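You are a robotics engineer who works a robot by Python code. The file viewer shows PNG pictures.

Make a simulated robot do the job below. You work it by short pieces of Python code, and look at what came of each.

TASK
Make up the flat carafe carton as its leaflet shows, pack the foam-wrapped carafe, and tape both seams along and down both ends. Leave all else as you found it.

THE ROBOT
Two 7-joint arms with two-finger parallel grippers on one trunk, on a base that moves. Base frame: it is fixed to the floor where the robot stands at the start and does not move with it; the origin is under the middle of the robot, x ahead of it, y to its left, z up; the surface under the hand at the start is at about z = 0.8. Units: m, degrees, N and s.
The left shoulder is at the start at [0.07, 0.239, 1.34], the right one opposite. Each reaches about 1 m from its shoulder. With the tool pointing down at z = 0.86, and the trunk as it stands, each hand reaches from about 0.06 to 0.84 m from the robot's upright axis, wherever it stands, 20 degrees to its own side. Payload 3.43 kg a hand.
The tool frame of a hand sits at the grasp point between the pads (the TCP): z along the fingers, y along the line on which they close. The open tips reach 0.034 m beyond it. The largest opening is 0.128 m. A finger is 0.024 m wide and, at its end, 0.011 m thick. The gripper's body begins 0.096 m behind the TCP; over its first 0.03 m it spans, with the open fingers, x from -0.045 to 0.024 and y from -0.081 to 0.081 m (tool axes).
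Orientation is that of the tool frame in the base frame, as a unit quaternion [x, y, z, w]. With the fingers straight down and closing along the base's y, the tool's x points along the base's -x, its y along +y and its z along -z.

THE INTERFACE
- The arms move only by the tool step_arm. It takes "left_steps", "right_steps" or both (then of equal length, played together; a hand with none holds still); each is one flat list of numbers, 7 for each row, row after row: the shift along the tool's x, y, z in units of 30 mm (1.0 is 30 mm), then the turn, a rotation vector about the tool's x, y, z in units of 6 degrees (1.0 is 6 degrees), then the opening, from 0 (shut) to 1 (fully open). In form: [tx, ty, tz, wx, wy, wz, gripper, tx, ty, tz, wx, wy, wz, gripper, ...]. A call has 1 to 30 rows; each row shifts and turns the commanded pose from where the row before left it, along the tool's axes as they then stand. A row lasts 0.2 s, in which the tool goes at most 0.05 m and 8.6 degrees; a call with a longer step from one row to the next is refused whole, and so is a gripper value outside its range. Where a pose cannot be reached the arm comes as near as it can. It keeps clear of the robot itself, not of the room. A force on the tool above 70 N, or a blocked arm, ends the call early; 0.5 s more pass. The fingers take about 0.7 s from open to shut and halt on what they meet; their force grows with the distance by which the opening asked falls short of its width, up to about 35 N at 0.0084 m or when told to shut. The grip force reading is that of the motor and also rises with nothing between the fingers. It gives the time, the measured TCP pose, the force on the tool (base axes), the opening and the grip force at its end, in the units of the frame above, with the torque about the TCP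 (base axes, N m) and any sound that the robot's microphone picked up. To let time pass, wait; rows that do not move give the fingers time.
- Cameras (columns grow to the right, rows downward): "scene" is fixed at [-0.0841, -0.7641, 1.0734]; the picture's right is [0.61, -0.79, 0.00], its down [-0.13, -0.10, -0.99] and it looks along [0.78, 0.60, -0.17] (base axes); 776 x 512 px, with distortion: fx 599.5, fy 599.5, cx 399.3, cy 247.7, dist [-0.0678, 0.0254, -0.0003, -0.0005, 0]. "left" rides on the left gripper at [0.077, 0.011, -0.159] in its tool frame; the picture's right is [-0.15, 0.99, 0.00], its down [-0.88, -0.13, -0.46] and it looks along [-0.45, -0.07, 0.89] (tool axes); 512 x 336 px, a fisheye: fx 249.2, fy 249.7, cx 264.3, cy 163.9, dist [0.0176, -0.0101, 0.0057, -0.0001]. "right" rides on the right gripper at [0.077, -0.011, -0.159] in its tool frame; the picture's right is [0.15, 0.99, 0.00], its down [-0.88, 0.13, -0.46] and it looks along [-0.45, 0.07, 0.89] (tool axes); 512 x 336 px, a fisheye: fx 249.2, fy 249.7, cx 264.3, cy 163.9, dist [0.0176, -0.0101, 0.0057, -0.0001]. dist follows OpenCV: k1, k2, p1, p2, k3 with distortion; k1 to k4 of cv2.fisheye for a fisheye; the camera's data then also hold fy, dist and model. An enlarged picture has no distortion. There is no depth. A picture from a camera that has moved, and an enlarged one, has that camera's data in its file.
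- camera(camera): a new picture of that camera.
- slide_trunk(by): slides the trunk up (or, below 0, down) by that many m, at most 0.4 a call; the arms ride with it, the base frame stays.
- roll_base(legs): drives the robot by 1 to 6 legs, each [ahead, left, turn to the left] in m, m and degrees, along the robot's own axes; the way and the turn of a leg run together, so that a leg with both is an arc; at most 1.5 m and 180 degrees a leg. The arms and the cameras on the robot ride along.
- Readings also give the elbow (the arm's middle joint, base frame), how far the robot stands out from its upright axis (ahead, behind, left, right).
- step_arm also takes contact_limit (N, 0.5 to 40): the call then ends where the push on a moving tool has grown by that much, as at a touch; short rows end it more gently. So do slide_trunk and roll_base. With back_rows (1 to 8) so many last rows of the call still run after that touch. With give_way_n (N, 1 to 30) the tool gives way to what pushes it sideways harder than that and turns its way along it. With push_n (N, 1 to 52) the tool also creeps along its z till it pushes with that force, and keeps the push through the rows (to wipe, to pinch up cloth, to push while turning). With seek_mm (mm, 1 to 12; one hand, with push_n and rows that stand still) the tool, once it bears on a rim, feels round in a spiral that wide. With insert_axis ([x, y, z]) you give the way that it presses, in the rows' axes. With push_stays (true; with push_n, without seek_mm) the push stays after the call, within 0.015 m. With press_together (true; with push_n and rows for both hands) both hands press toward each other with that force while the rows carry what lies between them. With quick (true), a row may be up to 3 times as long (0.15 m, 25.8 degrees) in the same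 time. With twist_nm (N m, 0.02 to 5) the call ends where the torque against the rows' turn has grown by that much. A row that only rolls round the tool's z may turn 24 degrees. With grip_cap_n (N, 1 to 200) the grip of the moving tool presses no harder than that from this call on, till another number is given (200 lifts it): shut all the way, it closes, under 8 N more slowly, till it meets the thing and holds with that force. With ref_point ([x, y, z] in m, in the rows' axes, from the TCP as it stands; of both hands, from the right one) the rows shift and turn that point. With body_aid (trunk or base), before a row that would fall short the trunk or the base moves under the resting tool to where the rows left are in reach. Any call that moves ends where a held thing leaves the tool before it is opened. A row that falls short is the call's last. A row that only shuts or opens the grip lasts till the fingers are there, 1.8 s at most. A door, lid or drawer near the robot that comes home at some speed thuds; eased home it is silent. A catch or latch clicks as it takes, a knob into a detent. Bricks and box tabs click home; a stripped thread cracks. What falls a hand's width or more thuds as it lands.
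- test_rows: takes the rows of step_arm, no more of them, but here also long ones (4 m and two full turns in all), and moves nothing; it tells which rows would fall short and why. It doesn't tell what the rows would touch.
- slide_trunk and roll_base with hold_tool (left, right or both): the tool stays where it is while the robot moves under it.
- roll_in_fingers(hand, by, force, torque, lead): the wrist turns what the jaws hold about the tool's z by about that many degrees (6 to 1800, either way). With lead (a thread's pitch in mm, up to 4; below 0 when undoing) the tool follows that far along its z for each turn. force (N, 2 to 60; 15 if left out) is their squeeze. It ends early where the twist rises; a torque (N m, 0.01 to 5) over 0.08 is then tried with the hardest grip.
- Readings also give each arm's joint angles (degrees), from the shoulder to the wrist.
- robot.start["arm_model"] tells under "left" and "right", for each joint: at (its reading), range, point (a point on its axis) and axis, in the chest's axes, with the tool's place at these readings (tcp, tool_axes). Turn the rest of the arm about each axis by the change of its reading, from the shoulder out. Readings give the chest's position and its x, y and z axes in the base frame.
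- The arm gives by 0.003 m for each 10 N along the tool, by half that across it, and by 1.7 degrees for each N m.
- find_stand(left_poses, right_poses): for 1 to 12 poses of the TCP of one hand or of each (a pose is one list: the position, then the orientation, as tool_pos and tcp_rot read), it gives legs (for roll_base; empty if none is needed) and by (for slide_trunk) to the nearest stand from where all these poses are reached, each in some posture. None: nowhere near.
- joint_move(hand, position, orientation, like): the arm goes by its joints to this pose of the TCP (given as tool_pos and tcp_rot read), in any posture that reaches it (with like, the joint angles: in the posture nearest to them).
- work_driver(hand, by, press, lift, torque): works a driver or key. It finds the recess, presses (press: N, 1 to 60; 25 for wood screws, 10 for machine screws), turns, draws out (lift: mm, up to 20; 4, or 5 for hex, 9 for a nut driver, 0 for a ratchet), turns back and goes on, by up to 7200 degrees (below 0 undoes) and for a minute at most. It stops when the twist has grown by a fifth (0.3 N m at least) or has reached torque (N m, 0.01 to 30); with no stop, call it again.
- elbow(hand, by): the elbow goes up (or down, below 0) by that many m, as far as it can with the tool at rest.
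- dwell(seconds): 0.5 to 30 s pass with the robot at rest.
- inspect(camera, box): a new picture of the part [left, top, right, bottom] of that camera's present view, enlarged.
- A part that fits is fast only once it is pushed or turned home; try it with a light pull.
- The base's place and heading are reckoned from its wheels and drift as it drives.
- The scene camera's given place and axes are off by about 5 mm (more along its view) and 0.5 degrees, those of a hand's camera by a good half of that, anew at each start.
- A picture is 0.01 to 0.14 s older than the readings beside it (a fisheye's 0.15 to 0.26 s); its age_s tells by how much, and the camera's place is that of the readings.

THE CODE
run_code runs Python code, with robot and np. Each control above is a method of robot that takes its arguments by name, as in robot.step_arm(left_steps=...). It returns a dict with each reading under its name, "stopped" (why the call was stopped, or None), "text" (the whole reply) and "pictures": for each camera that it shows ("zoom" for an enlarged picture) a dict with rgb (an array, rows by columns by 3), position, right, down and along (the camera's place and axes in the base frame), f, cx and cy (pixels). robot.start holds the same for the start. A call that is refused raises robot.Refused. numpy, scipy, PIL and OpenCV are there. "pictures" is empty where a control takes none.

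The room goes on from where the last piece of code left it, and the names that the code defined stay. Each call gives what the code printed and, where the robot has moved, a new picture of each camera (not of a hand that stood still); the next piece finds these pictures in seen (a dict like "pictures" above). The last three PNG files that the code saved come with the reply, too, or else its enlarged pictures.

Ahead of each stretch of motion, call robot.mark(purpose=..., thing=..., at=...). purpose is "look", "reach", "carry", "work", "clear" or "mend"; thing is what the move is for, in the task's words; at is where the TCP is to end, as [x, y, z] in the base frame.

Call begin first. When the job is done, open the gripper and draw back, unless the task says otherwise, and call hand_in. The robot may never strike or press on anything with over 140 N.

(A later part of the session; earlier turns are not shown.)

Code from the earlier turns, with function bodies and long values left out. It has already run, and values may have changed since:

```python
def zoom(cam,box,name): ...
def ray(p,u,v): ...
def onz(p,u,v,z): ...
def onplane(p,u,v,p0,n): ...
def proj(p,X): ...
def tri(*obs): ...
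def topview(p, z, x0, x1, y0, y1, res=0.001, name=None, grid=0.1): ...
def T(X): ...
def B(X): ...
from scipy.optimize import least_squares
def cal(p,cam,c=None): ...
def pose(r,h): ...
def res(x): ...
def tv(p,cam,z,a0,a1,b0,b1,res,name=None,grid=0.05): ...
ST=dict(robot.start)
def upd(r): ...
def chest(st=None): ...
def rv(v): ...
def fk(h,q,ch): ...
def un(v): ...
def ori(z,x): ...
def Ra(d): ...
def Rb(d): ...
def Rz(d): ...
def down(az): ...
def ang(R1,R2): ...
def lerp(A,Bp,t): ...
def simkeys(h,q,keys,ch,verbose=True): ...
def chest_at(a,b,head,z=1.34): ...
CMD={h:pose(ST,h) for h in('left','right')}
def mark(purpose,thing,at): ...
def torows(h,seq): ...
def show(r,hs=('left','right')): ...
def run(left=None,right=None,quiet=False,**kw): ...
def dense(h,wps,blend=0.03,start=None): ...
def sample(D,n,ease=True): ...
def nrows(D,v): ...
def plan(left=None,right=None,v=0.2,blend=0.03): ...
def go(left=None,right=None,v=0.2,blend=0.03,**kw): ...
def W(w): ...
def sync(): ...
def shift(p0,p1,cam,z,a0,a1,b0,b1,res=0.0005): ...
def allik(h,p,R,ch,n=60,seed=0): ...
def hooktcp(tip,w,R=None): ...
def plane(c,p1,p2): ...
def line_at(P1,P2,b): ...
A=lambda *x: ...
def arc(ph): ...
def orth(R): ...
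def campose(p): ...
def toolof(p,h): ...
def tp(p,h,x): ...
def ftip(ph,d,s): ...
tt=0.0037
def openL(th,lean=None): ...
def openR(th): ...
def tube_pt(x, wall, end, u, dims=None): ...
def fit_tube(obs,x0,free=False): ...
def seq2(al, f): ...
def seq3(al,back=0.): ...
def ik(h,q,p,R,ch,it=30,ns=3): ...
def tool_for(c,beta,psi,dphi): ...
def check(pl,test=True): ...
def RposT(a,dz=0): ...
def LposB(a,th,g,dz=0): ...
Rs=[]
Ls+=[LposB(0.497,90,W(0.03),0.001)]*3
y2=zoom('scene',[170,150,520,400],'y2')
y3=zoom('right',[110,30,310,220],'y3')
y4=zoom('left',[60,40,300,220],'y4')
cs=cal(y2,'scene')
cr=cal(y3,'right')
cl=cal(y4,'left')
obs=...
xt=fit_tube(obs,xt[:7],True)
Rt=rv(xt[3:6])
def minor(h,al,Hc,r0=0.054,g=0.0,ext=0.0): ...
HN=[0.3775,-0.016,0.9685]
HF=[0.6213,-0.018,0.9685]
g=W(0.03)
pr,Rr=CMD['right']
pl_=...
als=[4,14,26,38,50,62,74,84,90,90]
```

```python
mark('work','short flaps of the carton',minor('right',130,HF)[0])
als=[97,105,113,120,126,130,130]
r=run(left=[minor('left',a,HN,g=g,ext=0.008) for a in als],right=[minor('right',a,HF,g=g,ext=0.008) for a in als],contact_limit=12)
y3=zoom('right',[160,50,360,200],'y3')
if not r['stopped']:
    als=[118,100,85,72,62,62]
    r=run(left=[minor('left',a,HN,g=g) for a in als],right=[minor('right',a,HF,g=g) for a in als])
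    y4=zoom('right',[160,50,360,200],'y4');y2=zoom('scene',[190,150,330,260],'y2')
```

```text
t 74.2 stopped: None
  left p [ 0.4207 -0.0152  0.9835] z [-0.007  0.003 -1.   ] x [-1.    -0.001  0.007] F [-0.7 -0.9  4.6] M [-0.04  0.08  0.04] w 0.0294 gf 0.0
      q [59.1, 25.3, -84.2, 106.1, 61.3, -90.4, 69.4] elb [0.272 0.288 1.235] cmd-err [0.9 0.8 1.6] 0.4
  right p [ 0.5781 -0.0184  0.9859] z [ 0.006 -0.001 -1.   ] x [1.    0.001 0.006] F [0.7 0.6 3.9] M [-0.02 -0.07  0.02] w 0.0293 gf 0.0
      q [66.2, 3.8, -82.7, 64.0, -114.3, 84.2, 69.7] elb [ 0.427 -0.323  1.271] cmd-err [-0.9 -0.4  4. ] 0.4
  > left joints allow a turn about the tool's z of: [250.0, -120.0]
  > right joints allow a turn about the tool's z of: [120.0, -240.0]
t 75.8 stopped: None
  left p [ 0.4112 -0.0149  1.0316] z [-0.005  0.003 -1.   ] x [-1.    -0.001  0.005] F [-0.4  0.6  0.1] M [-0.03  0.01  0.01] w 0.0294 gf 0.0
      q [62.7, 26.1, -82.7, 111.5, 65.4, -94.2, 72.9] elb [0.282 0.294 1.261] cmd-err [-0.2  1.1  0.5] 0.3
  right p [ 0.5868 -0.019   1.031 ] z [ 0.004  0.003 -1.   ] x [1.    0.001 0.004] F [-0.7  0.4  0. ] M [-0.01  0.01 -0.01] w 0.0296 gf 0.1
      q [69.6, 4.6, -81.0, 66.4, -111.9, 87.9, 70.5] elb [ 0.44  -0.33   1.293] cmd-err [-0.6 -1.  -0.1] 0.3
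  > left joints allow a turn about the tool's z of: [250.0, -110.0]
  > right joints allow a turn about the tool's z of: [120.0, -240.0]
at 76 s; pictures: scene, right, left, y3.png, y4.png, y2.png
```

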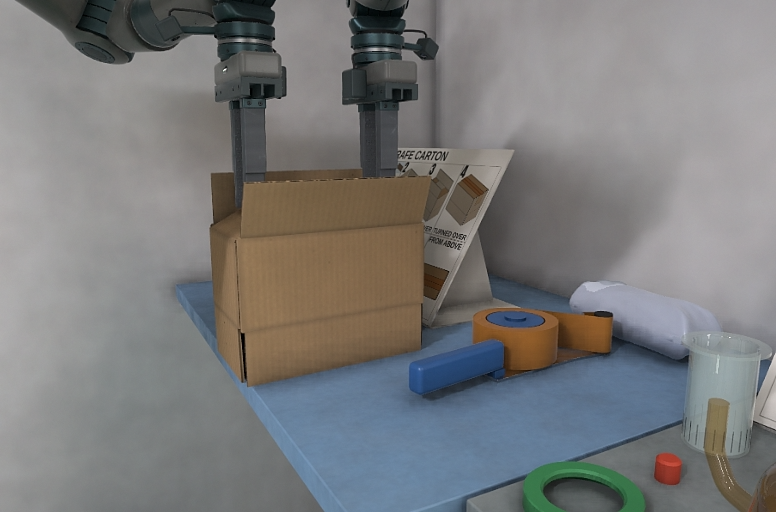

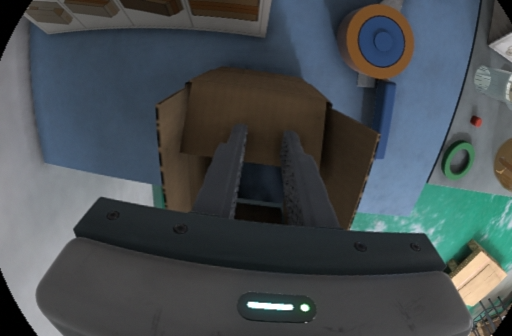

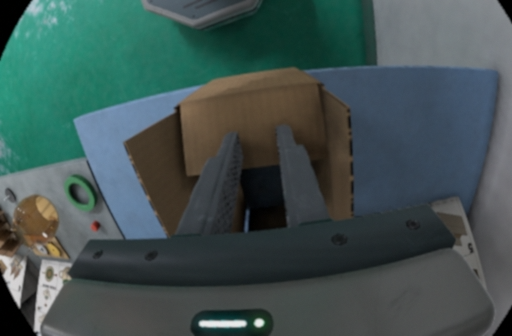

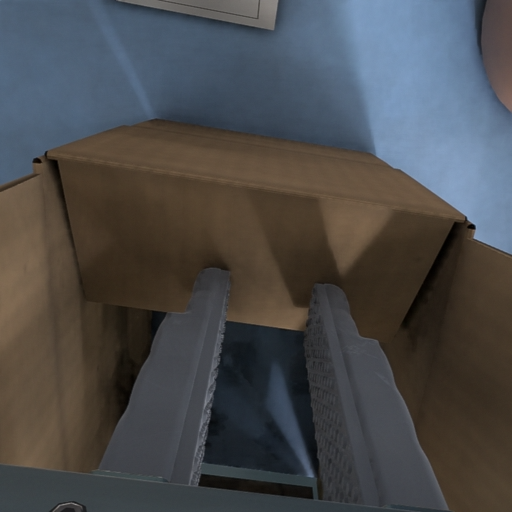

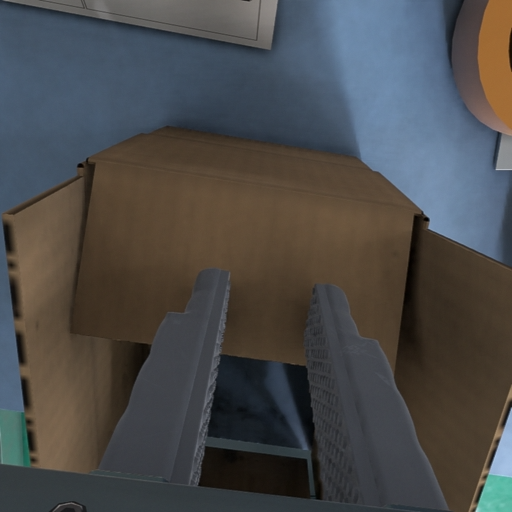

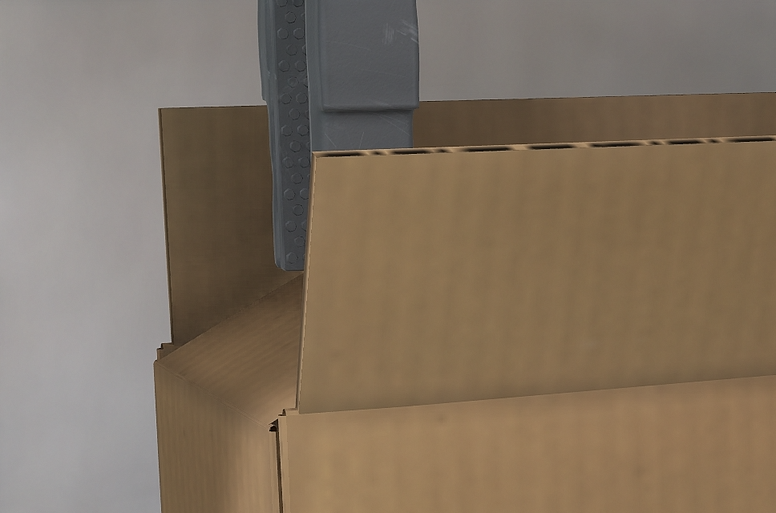

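```python
cr=cal(y4,'right');cs=cal(y2,'scene')
def flap_angle(c,u,v,Hc,inw,length):
    best=min(((np.linalg.norm(proj(c,np.array(Hc)+np.array(inw)*(length*np.sin(t)-tt*np.cos(t))+np.array([0,0,length*np.cos(t)+tt*np.sin(t)]))[0]-[u,v]),np.degrees(t)) for t in np.radians(np.arange(-90,170,0.5))));return best
print(flap_angle(cr,72,332,[0.6235,0.0435,0.9685],[-1,0,0],0.0645),flap_angle(cal(y3,'right'),85,299,[0.6235,0.0435,0.9685],[-1,0,0],0.0645))
print('hinges',onz(cr,90,160,0.971),onz(cr,422,213,0.971))
cl=cal(seen['left'],'left');print(onz(cl,179,107,0.971),onz(cl,321,82,0.971),flap_angle(cl,186,176,[0.3755,-0.0775,0.9685],[1,0,0],0.0645))
print('right major',tri((cs,314,153),(cl,124,142)))
def majorR(be,a,HB,ZHh,lean=50,rend=0.043):
    t=np.radians(be);R=Ra(lean)@down(0);d=np.array([0,np.sin(t),np.cos(t)]);n=np.array([0,-np.cos(t),np.sin(t)]);Hc=np.array([a,HB,ZHh])
    if be<=90-lean: return (Hc+0.0655*d+tt*n-R@[0,0,0.034],R,0)
    r=0.0555+(rend-0.0555)*(be-90+lean)/lean
    return (Hc+r*d+tt*n-R@[0,0.010,0.0335],R,0)
HBR=-0.081;ZL=0.972
RLm=down(90)
print(majorR(-15,0.45,HBR,ZL)[0],Ra(50)@down(0))
pl_=plan(left=[([0.425,-0.012,1.08],down(165),g),([0.4994,0.013,1.075],RLm,1),([0.4994,0.013,1.04],RLm,1)],
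  right=[([0.59,-0.03,1.095],Ra(8)@down(0),0),(majorR(-25,0.48,HBR,ZL)[0]+[0,-0.005,0.03],Ra(50)@down(0)),(majorR(-25,0.45,HBR,ZL)[0]+[0,0,0.004],None)],v=0.17,blend=0.015)
pl_['left']+=[(np.array([0.4994,0.013,z]),RLm,1) for z in(1.03,1.02,1.011,1.005,1.004)]
tst={'left':pl_['left'],'right':pl_['right']+[majorR(b,0.45,HBR,ZL) for b in range(-10,91,10)]}
if check(tst):
    mark('work','short flaps of the carton',[0.4994,0.013,1.004])
    r=run(**pl_);y2=zoom('scene',[170,120,470,320],'y2')
```

```text
(np.float64(13.61701671895455), np.float64(47.0)) (np.float64(23.492772979852692), np.float64(119.0))
hinges [0.625  0.0542 0.971 ] [ 0.6245 -0.0724  0.971 ]
[ 0.3763 -0.0846  0.971 ] [0.3736 0.0442 0.971 ] (np.float64(3.3256456268345844), np.float64(52.0))
right major (array([ 0.3813, -0.1106,  1.0338]), [0.0005, 0.0005])
[ 0.45   -0.1276  1.0562] [[ 1.      0.      0.    ]
 [ 0.     -0.6428  0.766 ]
 [ 0.     -0.766  -0.6428]]
left 23 rows; end q [ 71  24 -93  93  72 -81 -29] elbow [0.311 0.286 1.305] max b 0.302 min z 1.266 err 0.000 min|q6| 81
right 29 rows; end q [  39   32  -65  105 -112   47   65] elbow [ 0.322 -0.551  1.155] max b -0.330 min z 1.155 err 0.000 min|q6| 47
every row is in reach
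t 81.5 stopped: None
  left p [0.4987 0.0126 1.004 ] z [-0.006  0.002 -1.   ] x [0.    1.    0.002] F [-0.3 -0.4  3. ] M [-0.06 -0.03  0.  ] w 0.1279 gf 0.0
      q [70.1, 24.1, -91.1, 93.2, 71.2, -82.2, -29.3] elb [0.308 0.285 1.298] cmd-err [-0.7 -0.4  0. ] 0.4
  right p [ 0.4494 -0.1385  1.0561] z [ 0.004  0.767 -0.642] x [ 1.    -0.001  0.005] F [-0.4 -0.4  0.1] M [-0.01 -0.04  0.01] w 0.0 gf 25.7
      q [39.6, 43.7, -61.0, 115.5, -105.6, 48.9, 64.1] elb [ 0.307 -0.629  1.196] cmd-err [-0.6 -0.4  0.4] 0.3
  > left joints allow a turn about the tool's z of: [140.0, -220.0]
  > right joints allow a turn about the tool's z of: [140.0, -310.0]
at 82 s; pictures: scene, right, left, y2.png
```

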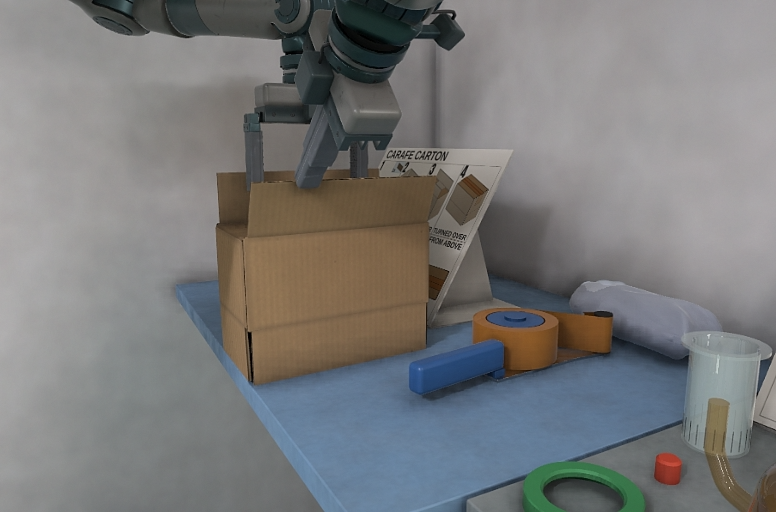

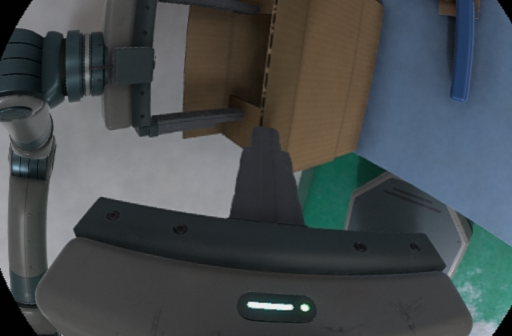

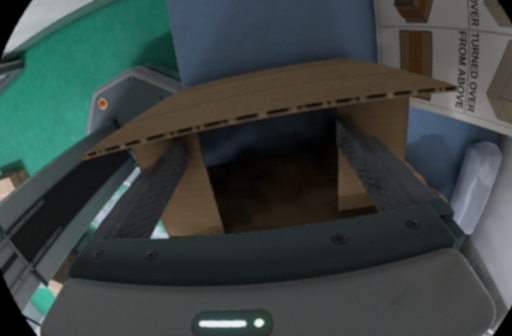

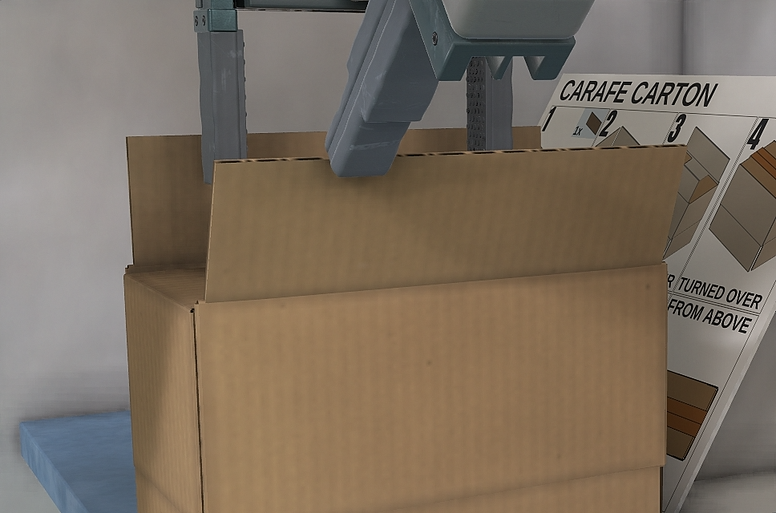

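```python
LL,WW=0.244,0.1288
def bpt(X,side,e,z,fl=None,off=0.002,inset=0.003):
    # X: a,b,yaw(deg),skew(deg); side R,L,N,F ; e=-1/+1 (near/far or right/left) ; fl=(angle,len) for a top flap hinged at z
    sk=np.radians(X[3]);ex=np.array([1,0,0.]);ey=np.array([np.sin(sk),np.cos(sk),0])
    if side in'RL': s=-1 if side=='R' else 1;p=ey*s*WW/2+ex*e*(LL/2-inset);n=np.array([0,s,0.])
    else: s=-1 if side=='N' else 1;p=ex*s*LL/2+ey*e*(WW/2-inset);n=s*np.array([np.cos(sk),-np.sin(sk),0])
    if fl is None:p=p+n*off
    else: t=np.radians(fl[0]);p=p+fl[1]*(-n*np.sin(t)+np.array([0,0,np.cos(t)]))+off*(n*np.cos(t)+np.array([0,0,np.sin(t)]))
    return np.array([X[0],X[1],z])+Rz(X[2])@p
def fitbox(obs,x0):
    f=lambda x:np.concatenate([(proj(c,fn(x))[0]-[u,v])/sg for c,u,v,fn,sg in obs]+[(x-np.array(x0))*np.r_[1,1,[0.02]*(len(x0)-2)]])
    s=least_squares(f,np.array(x0,float),loss='soft_l1',x_scale=np.r_[0.001,0.001,[1]*(len(x0)-2)]);print(s.x,'res',np.round(s.fun[:2*len(obs)],1));return s.x
cs=cal(y2,'scene');cl=cal(seen['left'],'left');cr=cal(seen['right'],'right')
obs=[(cs,127,137,lambda x:bpt(x,'L',-1,ZL,(x[5],.066)),2),(cs,214,161,lambda x:bpt(x,'R',-1,ZL,(x[4],.066)),2),(cs,686,146,lambda x:bpt(x,'R',1,ZL,(x[4],.066)),2),
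(cs,205,303,lambda x:bpt(x,'R',-1,ZL),2),(cs,663,264,lambda x:bpt(x,'R',1,ZL),2),(cs,133,265,lambda x:bpt(x,'L',-1,ZL),2),
(cl,84,156,lambda x:bpt(x,'L',-1,ZL,(x[5],.066)),1),(cl,458,90,lambda x:bpt(x,'L',1,ZL,(x[5],.066)),1),(cr,183,139,lambda x:bpt(x,'L',-1,ZL,(x[5],.066)),1),(cr,353,151,lambda x:bpt(x,'R',-1,0.8),1),(cr,383,3,lambda x:bpt(x,'R',1,0.8),1)]
XB=fitbox(obs,[0.506,-0.015,2,0,-20,0])
```

```text
[  0.5081  -0.0136   2.3284   1.9872 -19.6785  -0.2538] res [-0.8 -0.7  0.3  0.4  0.1 -1.2  0.1 -0.8 -1.2 -0.9 -0.   0.7 -0.   0.2  0.4  0.1 -2.2 -0.6  0.8 -1.6  0.5  2.2]
at 82 s; pictures: none, as the robot has not moved
```

```python
mark('work','long flaps of the carton',majorR(90,0.45,HBR,ZL)[0])
r=run(right=[majorR(b,0.45,HBR,ZL) for b in(-19,-11,-2,8,18,28,38,44)]);show(r,('left',))
```

```text
t 83.6 stopped: None
  right p [ 0.4497 -0.0638  1.047 ] z [ 0.004  0.771 -0.637] x [1.    0.002 0.008] F [-2.  -1.6  7.3] M [0.17 0.01 0.05] w 0.0 gf 25.8
      q [41.3, 34.1, -63.5, 111.0, -112.7, 50.0, 69.5] elb [ 0.329 -0.563  1.17 ] cmd-err [-0.3  1.3  4. ] 0.6
  > right joints allow a turn about the tool's z of: [130.0, -320.0]
t 83.6 stopped: None
  left p [0.4982 0.0134 1.0028] z [-0.007  0.004 -1.   ] x [-0.003  1.     0.004] F [1.  1.1 2.1] M [ 0.01 -0.01  0.02] w 0.1279 gf 0.1
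      q [70.0, 24.1, -91.1, 93.1, 71.1, -82.2, -29.3] elb [0.305 0.285 1.299] cmd-err [-1.2  0.4 -1.2] 0.5
  > right joints allow a turn about the tool's z of: [130.0, -320.0]
at 84 s; pictures: scene, right
```

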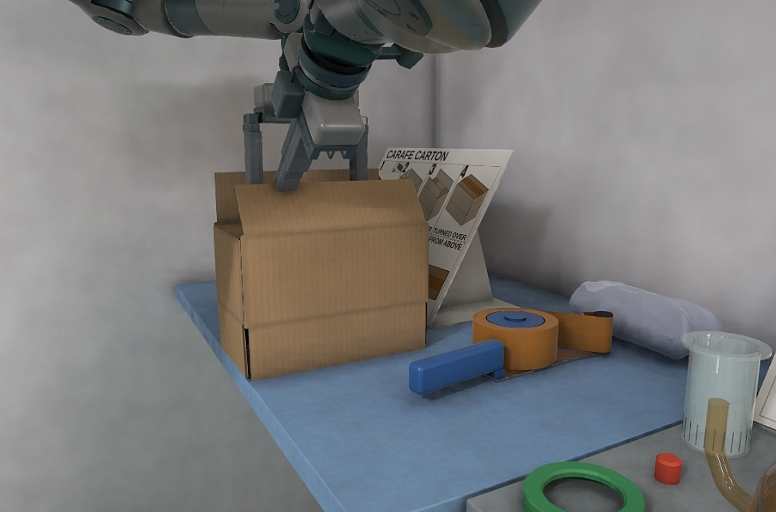

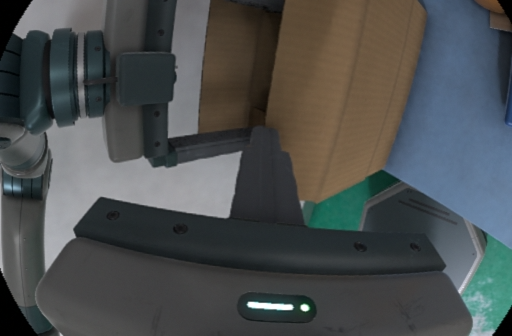

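```python
y2=zoom('scene',[170,150,520,390],'y2');y3=zoom('right',[180,0,440,220],'y3');y4=zoom('left',[80,30,470,240],'y4')
```

```text
at 84 s; pictures: y2.png, y3.png, y4.png
```

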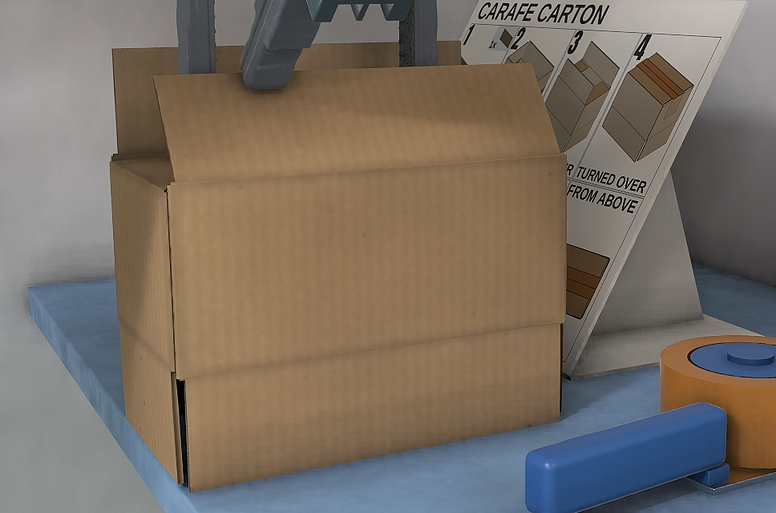

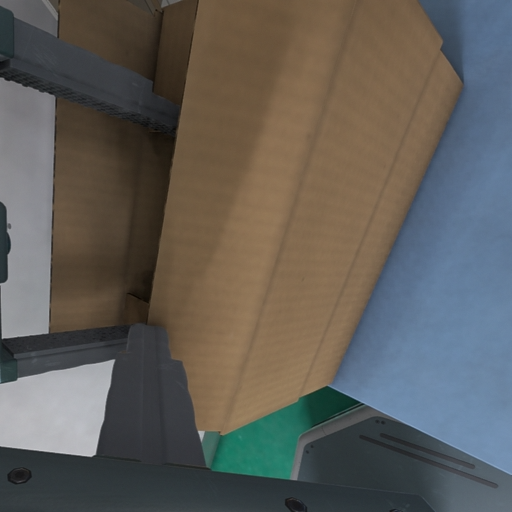

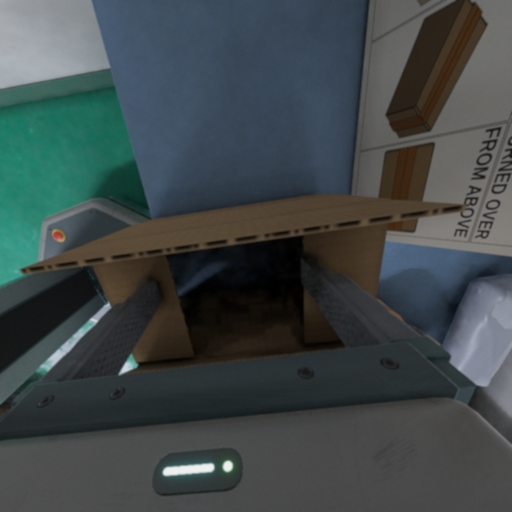

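```python
cs=cal(y2,'scene');cr=cal(y3,'right');cl=cal(y4,'left')
obs=[(cs,112,49,lambda x:bpt(x,'L',-1,ZL,(x[5],.066)),2),(cs,154,76,lambda x:bpt(x,'R',-1,ZL,(x[4],.066),.0037),2),(cs,532,64,lambda x:bpt(x,'R',1,ZL,(x[4],.066),.0037),2),
(cs,176,182,lambda x:bpt(x,'R',-1,ZL),2),(cs,561,155,lambda x:bpt(x,'R',1,ZL),2),(cs,118,154,lambda x:bpt(x,'L',-1,ZL),2),
(cl,22,271,lambda x:bpt(x,'L',-1,ZL,(x[5],.066)),1),(cl,464,208,lambda x:bpt(x,'L',1,ZL,(x[5],.066)),1),(cr,50,333,lambda x:bpt(x,'L',-1,ZL,(x[5],.066)),1),(cr,221,434,lambda x:bpt(x,'R',-1,ZL,None,.0037,0),1),(cr,443,43,lambda x:bpt(x,'R',1,0.8667,None,.0037,0),1)]
XB=fitbox(obs,list(XB[:4])+[35,0])
print('feet',onz(cs,191,491,0.8),onz(cs,559,421,0.8),onz(cr,463,85,0.8),bpt(XB,'R',-1,0.8),bpt(XB,'R',1,0.8))
print('hinge',tri((cs,171,184),(cr,221,434)),'lower',tri((cs,565,323),(cr,443,43)),tri((cs,112,49),(cr,50,333),(cl,22,271)))
```

```text
[ 0.5078 -0.0022 -0.0068 -1.1878 37.946   2.0473] res [ -1.5  -0.7  -1.3  -0.3  -3.5  -1.2  -0.4   0.2  -1.9  -1.2  -1.8   0.3   0.5   0.4   2.   -0.1  -5.8  36.2  -1.9   0.4   1.2 -10.8]
feet [ 0.3896 -0.0718  0.8   ] [ 0.6259 -0.0755  0.8   ] [ 0.6245 -0.0706  0.8   ] [ 0.3902 -0.0685  0.8   ] [ 0.6282 -0.0686  0.8   ]
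hinge (array([ 0.3876, -0.071 ,  0.9714]), [0.0004, 0.0004]) lower (array([ 0.6297, -0.0716,  0.863 ]), [0.0024, 0.0024]) (array([0.3996, 0.0682, 1.0367]), [0.0089, 0.0168, 0.0106])
at 84 s; pictures: none, as the robot has not moved
```

```python
HBR=-0.068
bs=[48,56,65,74,82,88,90,90]
r=run(right=[majorR(b,0.45,hb,ZL,rend=0.041) for b,hb in zip(bs,[-0.077,-0.074,-0.071,-0.069,-0.068,-0.068,-0.068,-0.068])],
      left=[(np.array([0.4994,b,1.004]),RLm,1) for b in(0.016,0.020,0.024,0.025)])
y2=zoom('scene',[170,150,520,390],'y2')
```

```text
t 85.4 stopped: None
  left p [0.4981 0.0248 1.0031] z [-0.01  -0.001 -1.   ] x [-0.003  1.    -0.001] F [ 0.6 -3.4  2.8] M [-0.13  0.07 -0.05] w 0.1279 gf 0.0
      q [69.9, 25.4, -90.9, 93.3, 71.4, -81.9, -30.5] elb [0.3   0.295 1.3  ] cmd-err [-1.3 -0.2 -0.9] 0.6
  right p [ 0.4492 -0.0416  1.0083] z [ 0.001  0.775 -0.632] x [1.    0.003 0.005] F [-0.4  2.9  7.3] M [ 0.26 -0.01  0.05] w 0.0 gf 25.9
      q [39.1, 30.6, -64.8, 105.4, -114.2, 47.3, 66.1] elb [ 0.322 -0.538  1.149] cmd-err [-0.8  4.6  3.4] 0.8
  > left joints allow a turn about the tool's z of: [140.0, -220.0]
  > right joints allow a turn about the tool's z of: [140.0, -320.0]
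at 85 s; pictures: scene, right, left, y2.png
```

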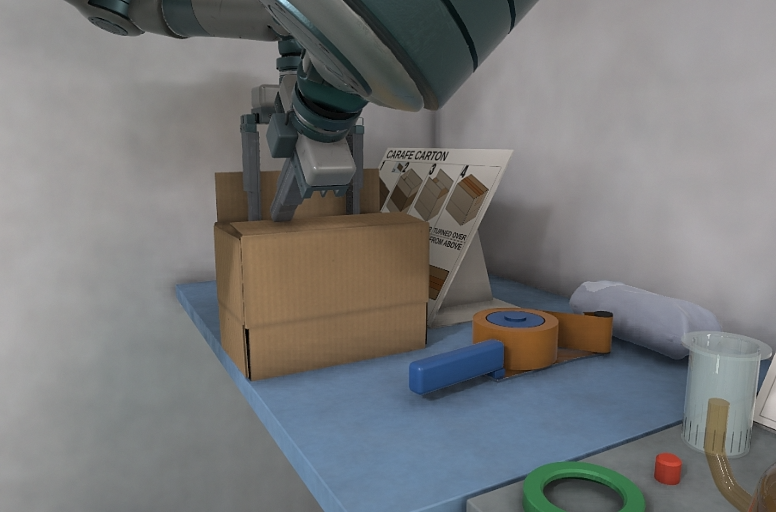

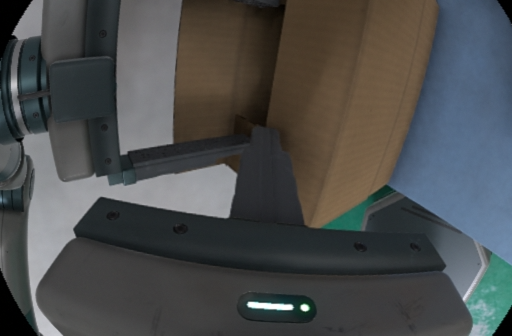

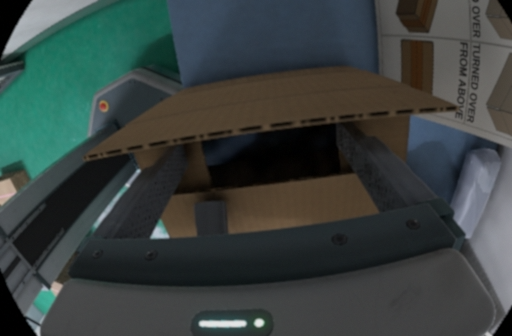

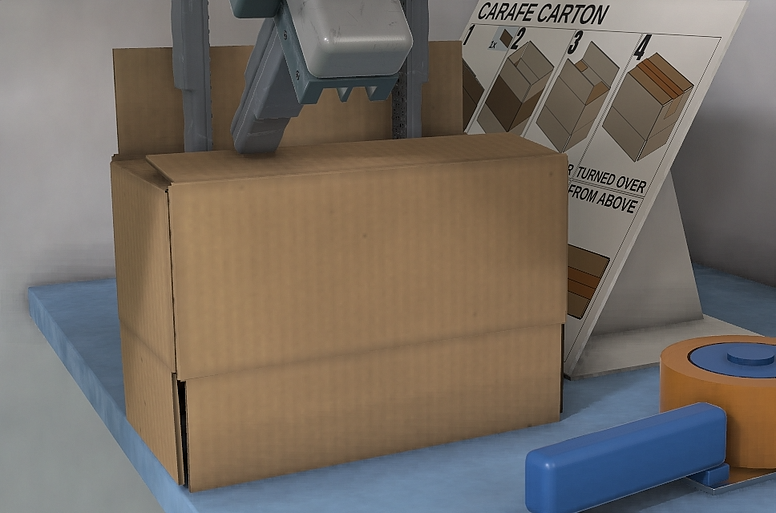

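```python
def majorL(be,a,bc,ZHh,w=0.034):
    t=np.radians(be);r=WW/2-w/2
    return (np.array([a,bc+WW/2-r*np.sin(t)+tt*np.cos(t)-w/2,ZHh+r*np.cos(t)+tt*np.sin(t)+0.034]),down(180),W(w))
BC=-0.0025;AH=0.535
m0=majorL(0,AH,BC,ZL)
pl_=plan(left=[([0.502,0.025,1.085],down(90),W(0.09)),([AH,m0[0][1]+0.012,1.09],down(180),m0[2]),(m0[0]+[0,0.008,0],None)],v=0.2,blend=0.012)
n0=len(pl_['left'])
pl_['left']+=[majorL(b,AH,BC,ZL) for b in(3,13,25,37,49,61,72,82,88,91,91)]
pl_['right']=[(CMD['right'][0]-[0,0.001,0.002],CMD['right'][1],0)]
if check(pl_):
    mark('work','long flaps of the carton',pl_['left'][-1][0])
    r=run(left=pl_['left'][:n0+6],right=pl_['right'])
    y2=zoom('scene',[170,150,520,390],'y2')
```

```text
left 29 rows; end q [ 68  19 -85  84  69 -85  55] elbow [0.317 0.253 1.284] max b 0.307 min z 1.284 err 0.000 min|q6| 83
right 1 rows; end q [  39   31  -65  104 -113   47   65] elbow [ 0.322 -0.541  1.152] max b -0.541 min z 1.152 err 0.000 min|q6| 47
every row is in reach
t 90.7 stopped: None
  left p [0.5369 0.0077 1.0355] z [-0.006  0.021 -1.   ] x [-1.     0.007  0.006] F [2.6 5.8 5.3] M [ 0.3   0.02 -0.14] w 0.0356 gf 3.0
      q [68.7, 20.5, -82.7, 86.8, 69.6, -89.4, 54.9] elb [0.317 0.261 1.293] cmd-err [1.9 2.4 3.3] 1.3
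  right p [ 0.4502 -0.0466  1.003 ] z [-0.002  0.766 -0.643] x [1.    0.004 0.001] F [-1.8 -4.2  3.8] M [-0.01  0.04  0.05] w 0.0 gf 25.9
      q [39.0, 30.8, -64.9, 105.3, -114.3, 47.7, 66.2] elb [ 0.321 -0.541  1.147] cmd-err [0.2 0.6 0.1] 0.2
  > left joints allow a turn about the tool's z of: [230.0, -130.0]
  > right joints allow a turn about the tool's z of: [140.0, -320.0]
at 91 s; pictures: scene, right, left, y2.png
```

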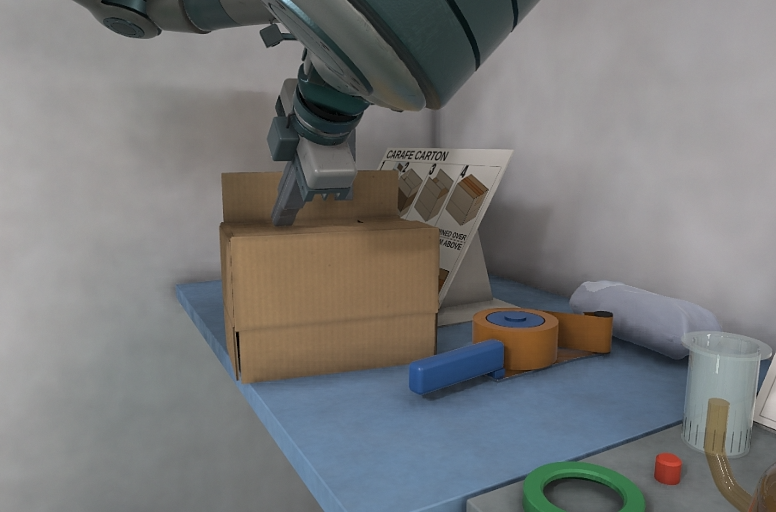

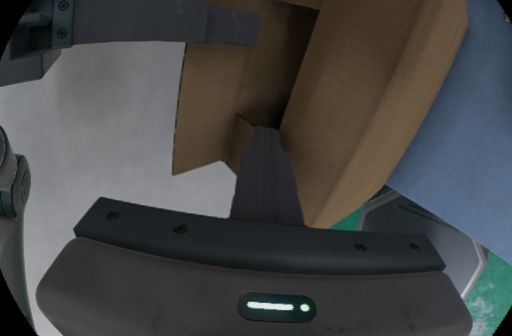

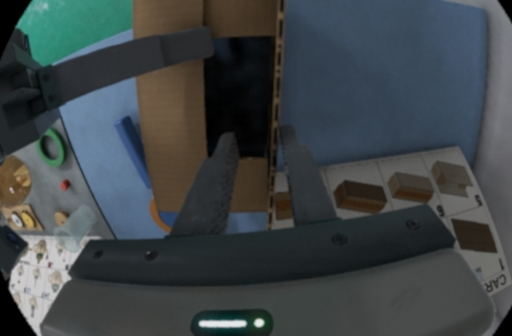

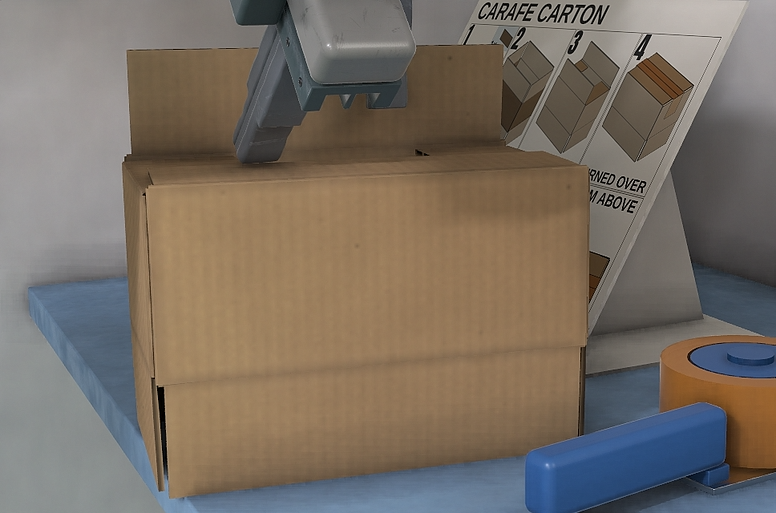

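```python
y4=zoom('left',[110,0,350,230],'y4');y3=zoom('right',[160,0,470,230],'y3')
```

```text
at 91 s; pictures: y4.png, y3.png
```

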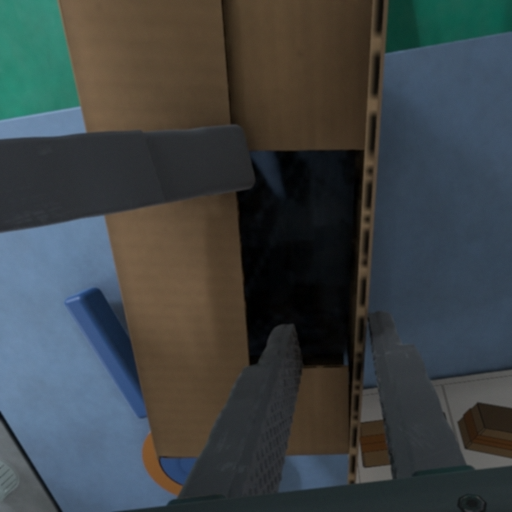

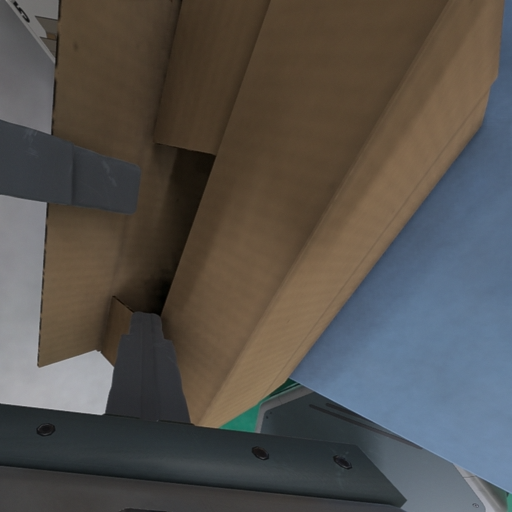

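```python
cs=cal(y2,'scene');cr=cal(y3,'right');cl=cal(y4,'left');ZS=0.9685
obs=[(cs,127,51,lambda x:bpt(x,'L',-1,ZL,(x[5],.066)),2),(cs,502,44,lambda x:bpt(x,'L',1,ZL,(x[5],.066)),2),(cs,148,171,lambda x:bpt(x,'R',-1,ZL,(x[4],.066),.0037),2),(cs,545,151,lambda x:bpt(x,'R',1,ZL,(x[4],.066),.0037),2),
(cs,152,189,lambda x:bpt(x,'R',-1,ZL),2),(cs,583,168,lambda x:bpt(x,'R',1,ZL),2),(cs,132,155,lambda x:bpt(x,'L',-1,ZL),2),
(cr,39,366,lambda x:bpt(x,'L',-1,ZL,(x[5],.066)),1.5),(cr,99,350,lambda x:bpt(x,'L',-1,ZL),1.5),(cr,154,143,lambda x:bpt(x,'F',1,ZS,(x[6],.0645),.0037),1.5),(cr,113,297,lambda x:bpt(x,'N',1,ZS,(x[7],.0645),.0037),1.5),
(cl,158,457,lambda x:bpt(x,'F',-1,ZS,None,.0037,-0.003),1),(cl,348,454,lambda x:bpt(x,'F',1,ZS,None,.0037,0),1)]
XB=fitbox(obs,[0.505,-0.02,-17,0,90,10,90,90])
pr,Rr=pose(ST,'right');e=pr+Rr@[0,0.010,0.0335];print(e,Rz(-XB[2])@(e-[XB[0],XB[1],0]))
pl,Rl=pose(ST,'left');e2=pl+Rl@[0,0.0178,0.034];print(e2,Rz(-XB[2])@(e2-[XB[0],XB[1],0]))
```

```text
[  0.502   -0.0383 -11.2624  -2.8202  93.3011   3.9547  91.5962  92.5547] res [-0.3 -1.3  0.4 -1.1 -0.3 -0.4 -1.4  0.5  0.6 -0.6 -0.5 -0.9  0.   0.6 -3.2  1.  -1.1  0.1 -0.   0.1  0.   0.  -2.6  1.5  0.6  0.7]
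[ 0.4502 -0.0274  0.9738] [-0.053   0.0006  0.9738]
[0.5368 0.0262 1.0019] [0.0215 0.0701 1.0019]
at 91 s; pictures: none, as the robot has not moved
```

```python
def pinchL(c,yaw,x,be,r=0.044,lean=None,w=0.0032,g=0):
    t=np.radians(be);Rw=Rz(yaw);R=Rw@Ra(be if lean is None else lean)@down(180)
    C=np.array([c[0],c[1],0])+Rw@np.array([x,WW/2-r*np.sin(t)+tt*np.cos(t),ZL+r*np.cos(t)+tt*np.sin(t)])
    return (C-R@[0,w/2,0.034],R,g)
c0=XB[:2];c1=np.array([0.505,-0.006])
mark('mend','carafe carton',pinchL(c1,0,0.028,35)[0])
Ls=[pinchL(c0,-6,0.022,2,0.038,w=0.018,g=W(0.018)),pinchL(c0,-11,0.022,2,g=0),pinchL(c0,-11,0.022,2,g=0)]
for f in(0.12,0.35,0.6,0.85,1):Ls.append(pinchL(c0*(1-f)+c1*f,-11*(1-f),0.022+0.004*f,2+6*f))
for b in(15,22,29,34,35):Ls.append(pinchL(c1,0,0.026,b))
if check({'left':Ls}):
    r=run(left=Ls);show(r,('right',))
    y2=zoom('scene',[170,150,520,390],'y2');y4=zoom('left',[110,0,350,230],'y4');y3=zoom('right',[160,0,470,230],'y3')
```

```text
left 13 rows; end q [  75    5 -101   77   63 -107   64] elbow [0.363 0.158 1.323] max b 0.277 min z 1.299 err 0.000 min|q6| 90
every row is in reach
t 93.8 stopped: None
  left p [0.5286 0.0028 1.037 ] z [-0.031  0.528 -0.848] x [-0.999 -0.028  0.019] F [ -2.9 -20.8  -0.5] M [-1.66  0.39  1.14] w 0.0054 gf 34.7
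      q [78.1, 5.3, -104.0, 77.7, 69.7, -102.8, 67.1] elb [0.369 0.154 1.346] cmd-err [ -2.4 -12.6  -0.1] 3.6
  > left joints allow a turn about the tool's z of: [240.0, -110.0]
t 93.8 stopped: None
  right p [ 0.45   -0.0378  1.0112] z [ 0.002  0.772 -0.636] x [1.    0.011 0.016] F [ 1.7 19.7 15.8] M [-0.28 -0.19  0.31] w 0.0 gf 25.6
      q [39.6, 29.8, -65.1, 105.1, -114.8, 47.8, 66.2] elb [ 0.326 -0.537  1.152] cmd-err [0.  9.5 8.3] 1.2
  > left joints allow a turn about the tool's z of: [240.0, -110.0]
at 94 s; pictures: scene, right, left, y2.png, y4.png, y3.png
```

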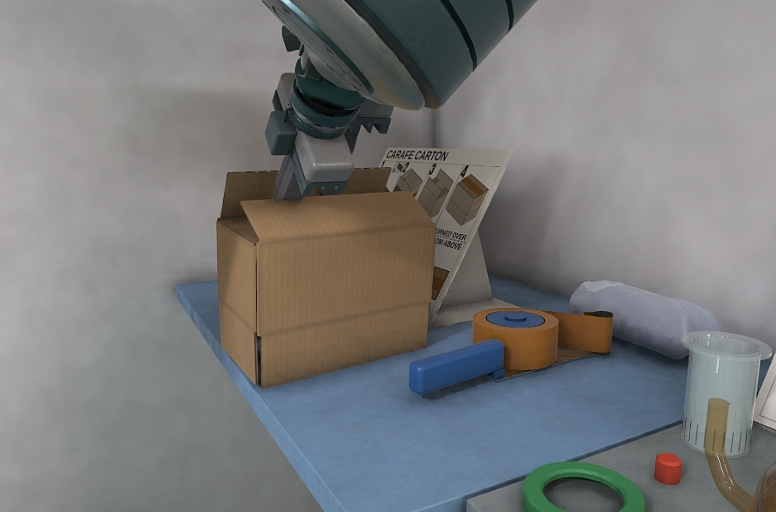

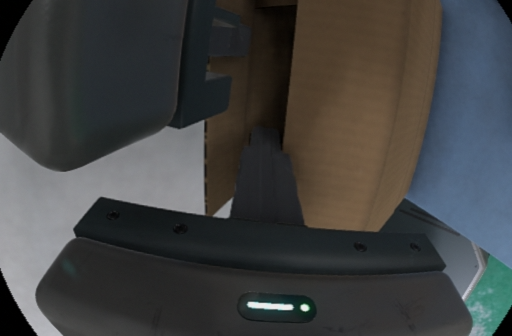

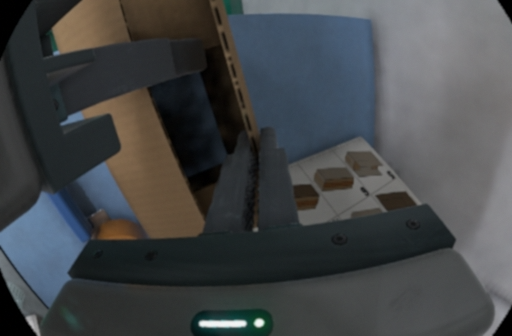

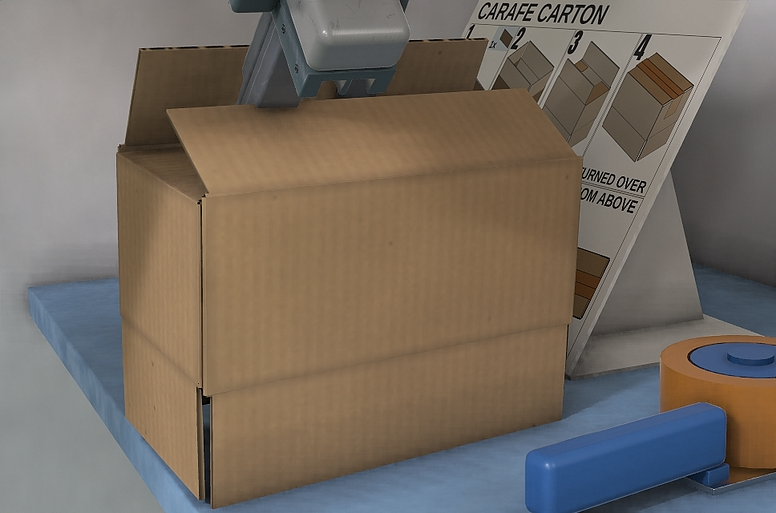

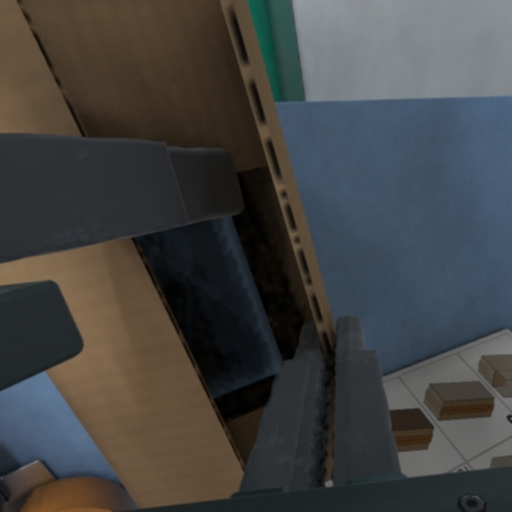

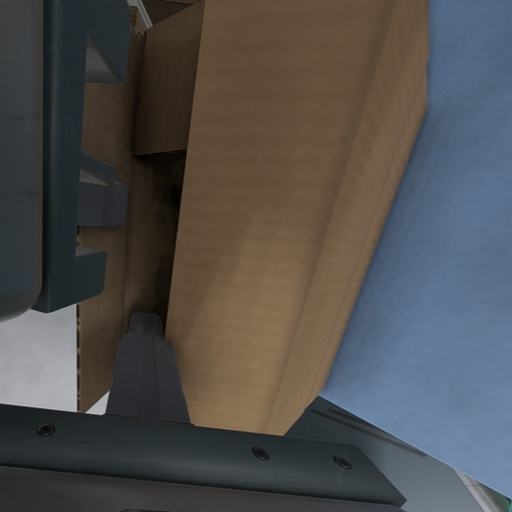

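```python
p,R=CMD['right']
mark('clear','long flaps of the carton',p+R@[0,-0.018,-0.11])
r=go(right=[(p+R@[0,-0.018,-0.018],R),(p+R@[0,-0.018,-0.11],R,W(0.04))],v=0.1,blend=0.006);show(r,('left',))
y2=zoom('scene',[170,150,520,390],'y2');y4=zoom('left',[40,0,350,230],'y4');y3=zoom('right',[160,0,470,230],'y3')
```

```text
t 95.9 stopped: None
  right p [ 0.4483 -0.1195  1.0848] z [ 0.005  0.765 -0.644] x [ 1.    -0.004  0.002] F [-0.   0.3  0.8] M [-0.    0.01  0.01] w 0.0399 gf 0.1
      q [42.4, 41.8, -60.5, 117.7, -107.7, 52.0, 70.0] elb [ 0.324 -0.616  1.198] cmd-err [-1.7  0.4 -2.6] 0.3
  > right joints allow a turn about the tool's z of: [110.0, -320.0]
t 95.9 stopped: None
  left p [0.5316 0.0136 1.037 ] z [ 0.012  0.568 -0.823] x [-1.     0.001 -0.014] F [ 0.  -0.9  2.9] M [-0.5  -0.62 -0.02] w 0.0025 gf 35.4
      q [78.6, 5.6, -105.8, 79.5, 67.3, -103.2, 67.9] elb [0.367 0.161 1.345] cmd-err [ 0.6 -1.8 -0.1] 0.9
  > right joints allow a turn about the tool's z of: [110.0, -320.0]
at 96 s; pictures: scene, right, left, y2.png, y4.png, y3.png
```

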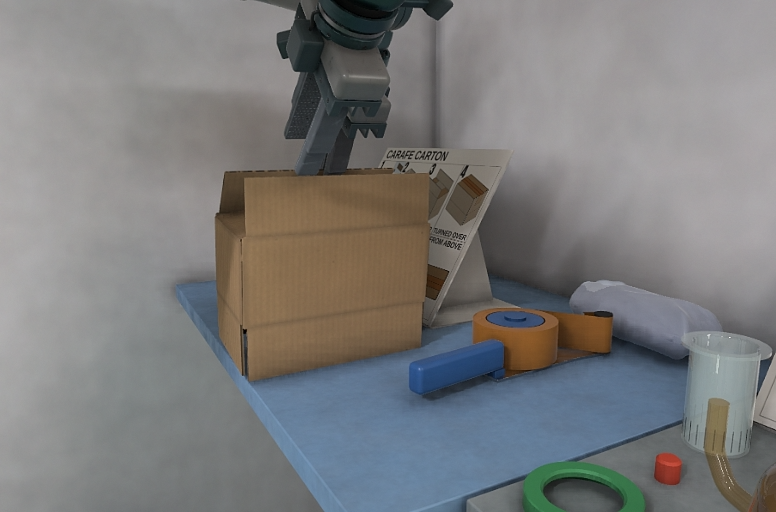

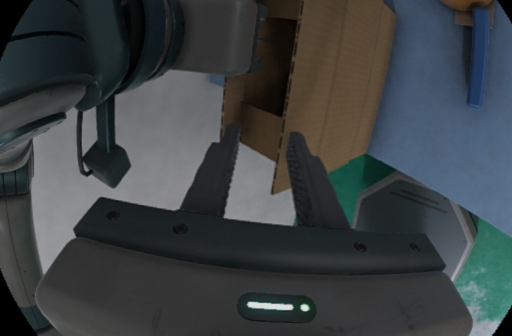

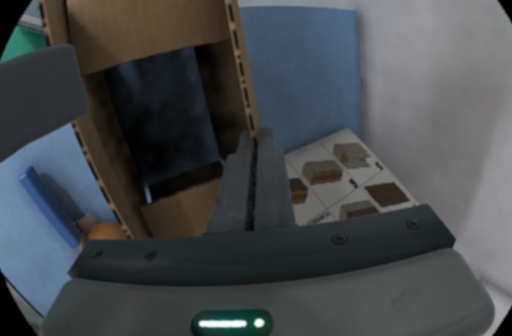

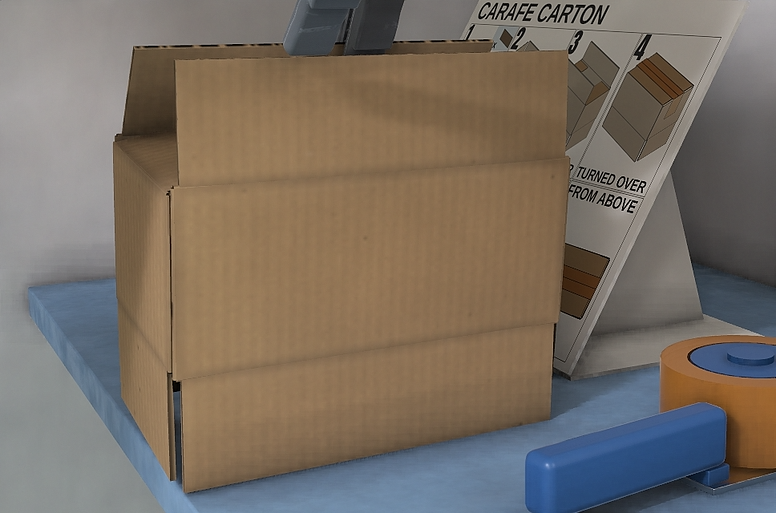

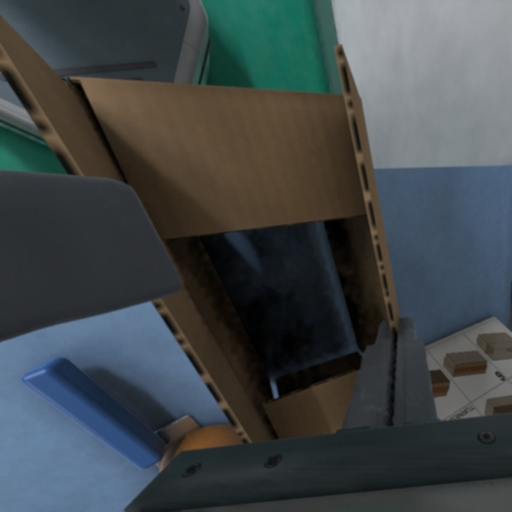

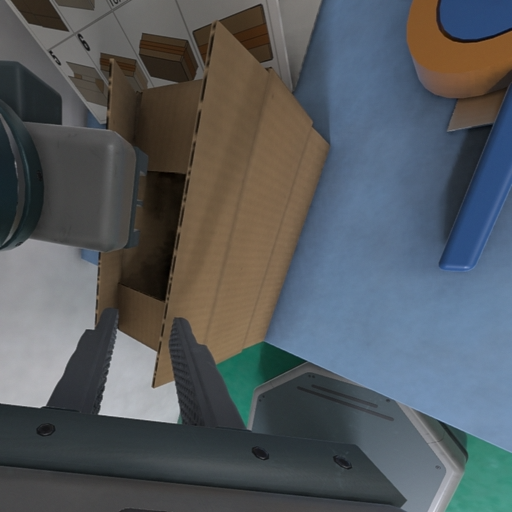

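```python
cs=cal(y2,'scene');cr=cal(y3,'right');cl=cal(y4,'left')
print('R flap near',tri((cs,176,60),(cr,154,386)),'R flap far',tri((cs,566,51),(cr,216,23)))
print('L flap near',tri((cs,133,47),(cl,340,47),(cr,96,329)),'L flap far',tri((cs,489,40),(cr,111,60)))
print('R hinge far',tri((cs,568,157),(cr,273,69)),'R foot far',tri((cs,550,417),(cr,329,147)),'foot near',tri((cs,185,492),(cr,266,340)))
print('N hinge L',tri((cs,115,141),(cl,345,95)),'N hinge R',tri((cs,167,193),(cl,78,79)))
```

```text
R flap near (array([ 0.3875, -0.0926,  1.0378]), [0.0001, 0.0001]) R flap far (array([ 0.6239, -0.0838,  1.0355]), [0.0007, 0.0007])
L flap near (array([0.3929, 0.0116, 1.0383]), [0.0032, 0.0055, 0.008]) L flap far (array([0.6252, 0.0149, 1.0388]), [0.0005, 0.0005])
R hinge far (array([ 0.6261, -0.0842,  0.9712]), [0.0002, 0.0002]) R foot far (array([ 0.6213, -0.0697,  0.8017]), [0.0012, 0.0012]) foot near (array([ 0.3853, -0.0806,  0.803 ]), [0.0013, 0.0013])
N hinge L (array([0.3824, 0.0368, 0.9837]), [0.0002, 0.0002]) N hinge R (array([ 0.3811, -0.0832,  0.9693]), [0.0008, 0.0008])
at 96 s; pictures: none, as the robot has not moved
```

```python
pL,RL=CMD['left'];pL1=pL+[0,0.0135,-0.0125]
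HBR=-0.0745;LE=62
s0=majorR(-8,0.425,HBR,ZL,LE)
pl_=plan(left=[(pL1,Rz(-1)@RL)],right=[(s0[0]+[0,-0.012,0.014],s0[1],0),(s0[0]+[0,-0.002,0.002],s0[1],0)],v=0.13,blend=0.006)
pl_['right']+=[majorR(b,0.425,HBR-0.002*b/90,ZL-0.002*b/90,LE,0.04) for b in(-2,8,19,30,41,52,63,74,83,89,90,90)]
if check(pl_):
    mark('work','long flaps of the carton',pl_['right'][-1][0])
    r=run(**pl_)
    y2=zoom('scene',[170,150,520,390],'y2');y4=zoom('left',[40,0,350,230],'y4');y3=zoom('right',[160,0,470,230],'y3')
```

```text
left 5 rows; end q [  79    6 -109   78   68 -100   66] elbow [0.369 0.162 1.347] max b 0.162 min z 1.345 err 0.000 min|q6| 100
right 17 rows; end q [  32   35  -63  105 -102   35   50] elbow [ 0.281 -0.575  1.132] max b -0.575 min z 1.132 err 0.000 min|q6| 35
every row is in reach
t 99.6 stopped: None
  left p [0.5324 0.0282 1.0237] z [ 0.024  0.571 -0.821] x [-0.999  0.035 -0.005] F [ 1.   3.5 -0.6] M [-0.14 -0.17 -0.48] w 0.0023 gf 35.1
      q [78.0, 6.9, -106.9, 79.6, 65.9, -101.7, 65.3] elb [0.362 0.169 1.341] cmd-err [ 1.4 -0.7 -0.9] 1.1
  right p [ 0.4256 -0.0623  1.0011] z [ 0.008  0.887 -0.462] x [ 1.    -0.004  0.009] F [ 1.3 -2.9  9.5] M [ 0.12 -0.01  0.07] w 0.0 gf 27.2
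      q [31.2, 34.8, -62.3, 106.4, -103.6, 34.4, 51.3] elb [ 0.28  -0.578  1.133] cmd-err [ 0.6 -0.9  2.8] 0.7
  > left joints allow a turn about the tool's z of: [240.0, -110.0]
  > right joints allow a turn about the tool's z of: [150.0, -300.0]
at 100 s; pictures: scene, right, left, y2.png, y4.png, y3.png
```

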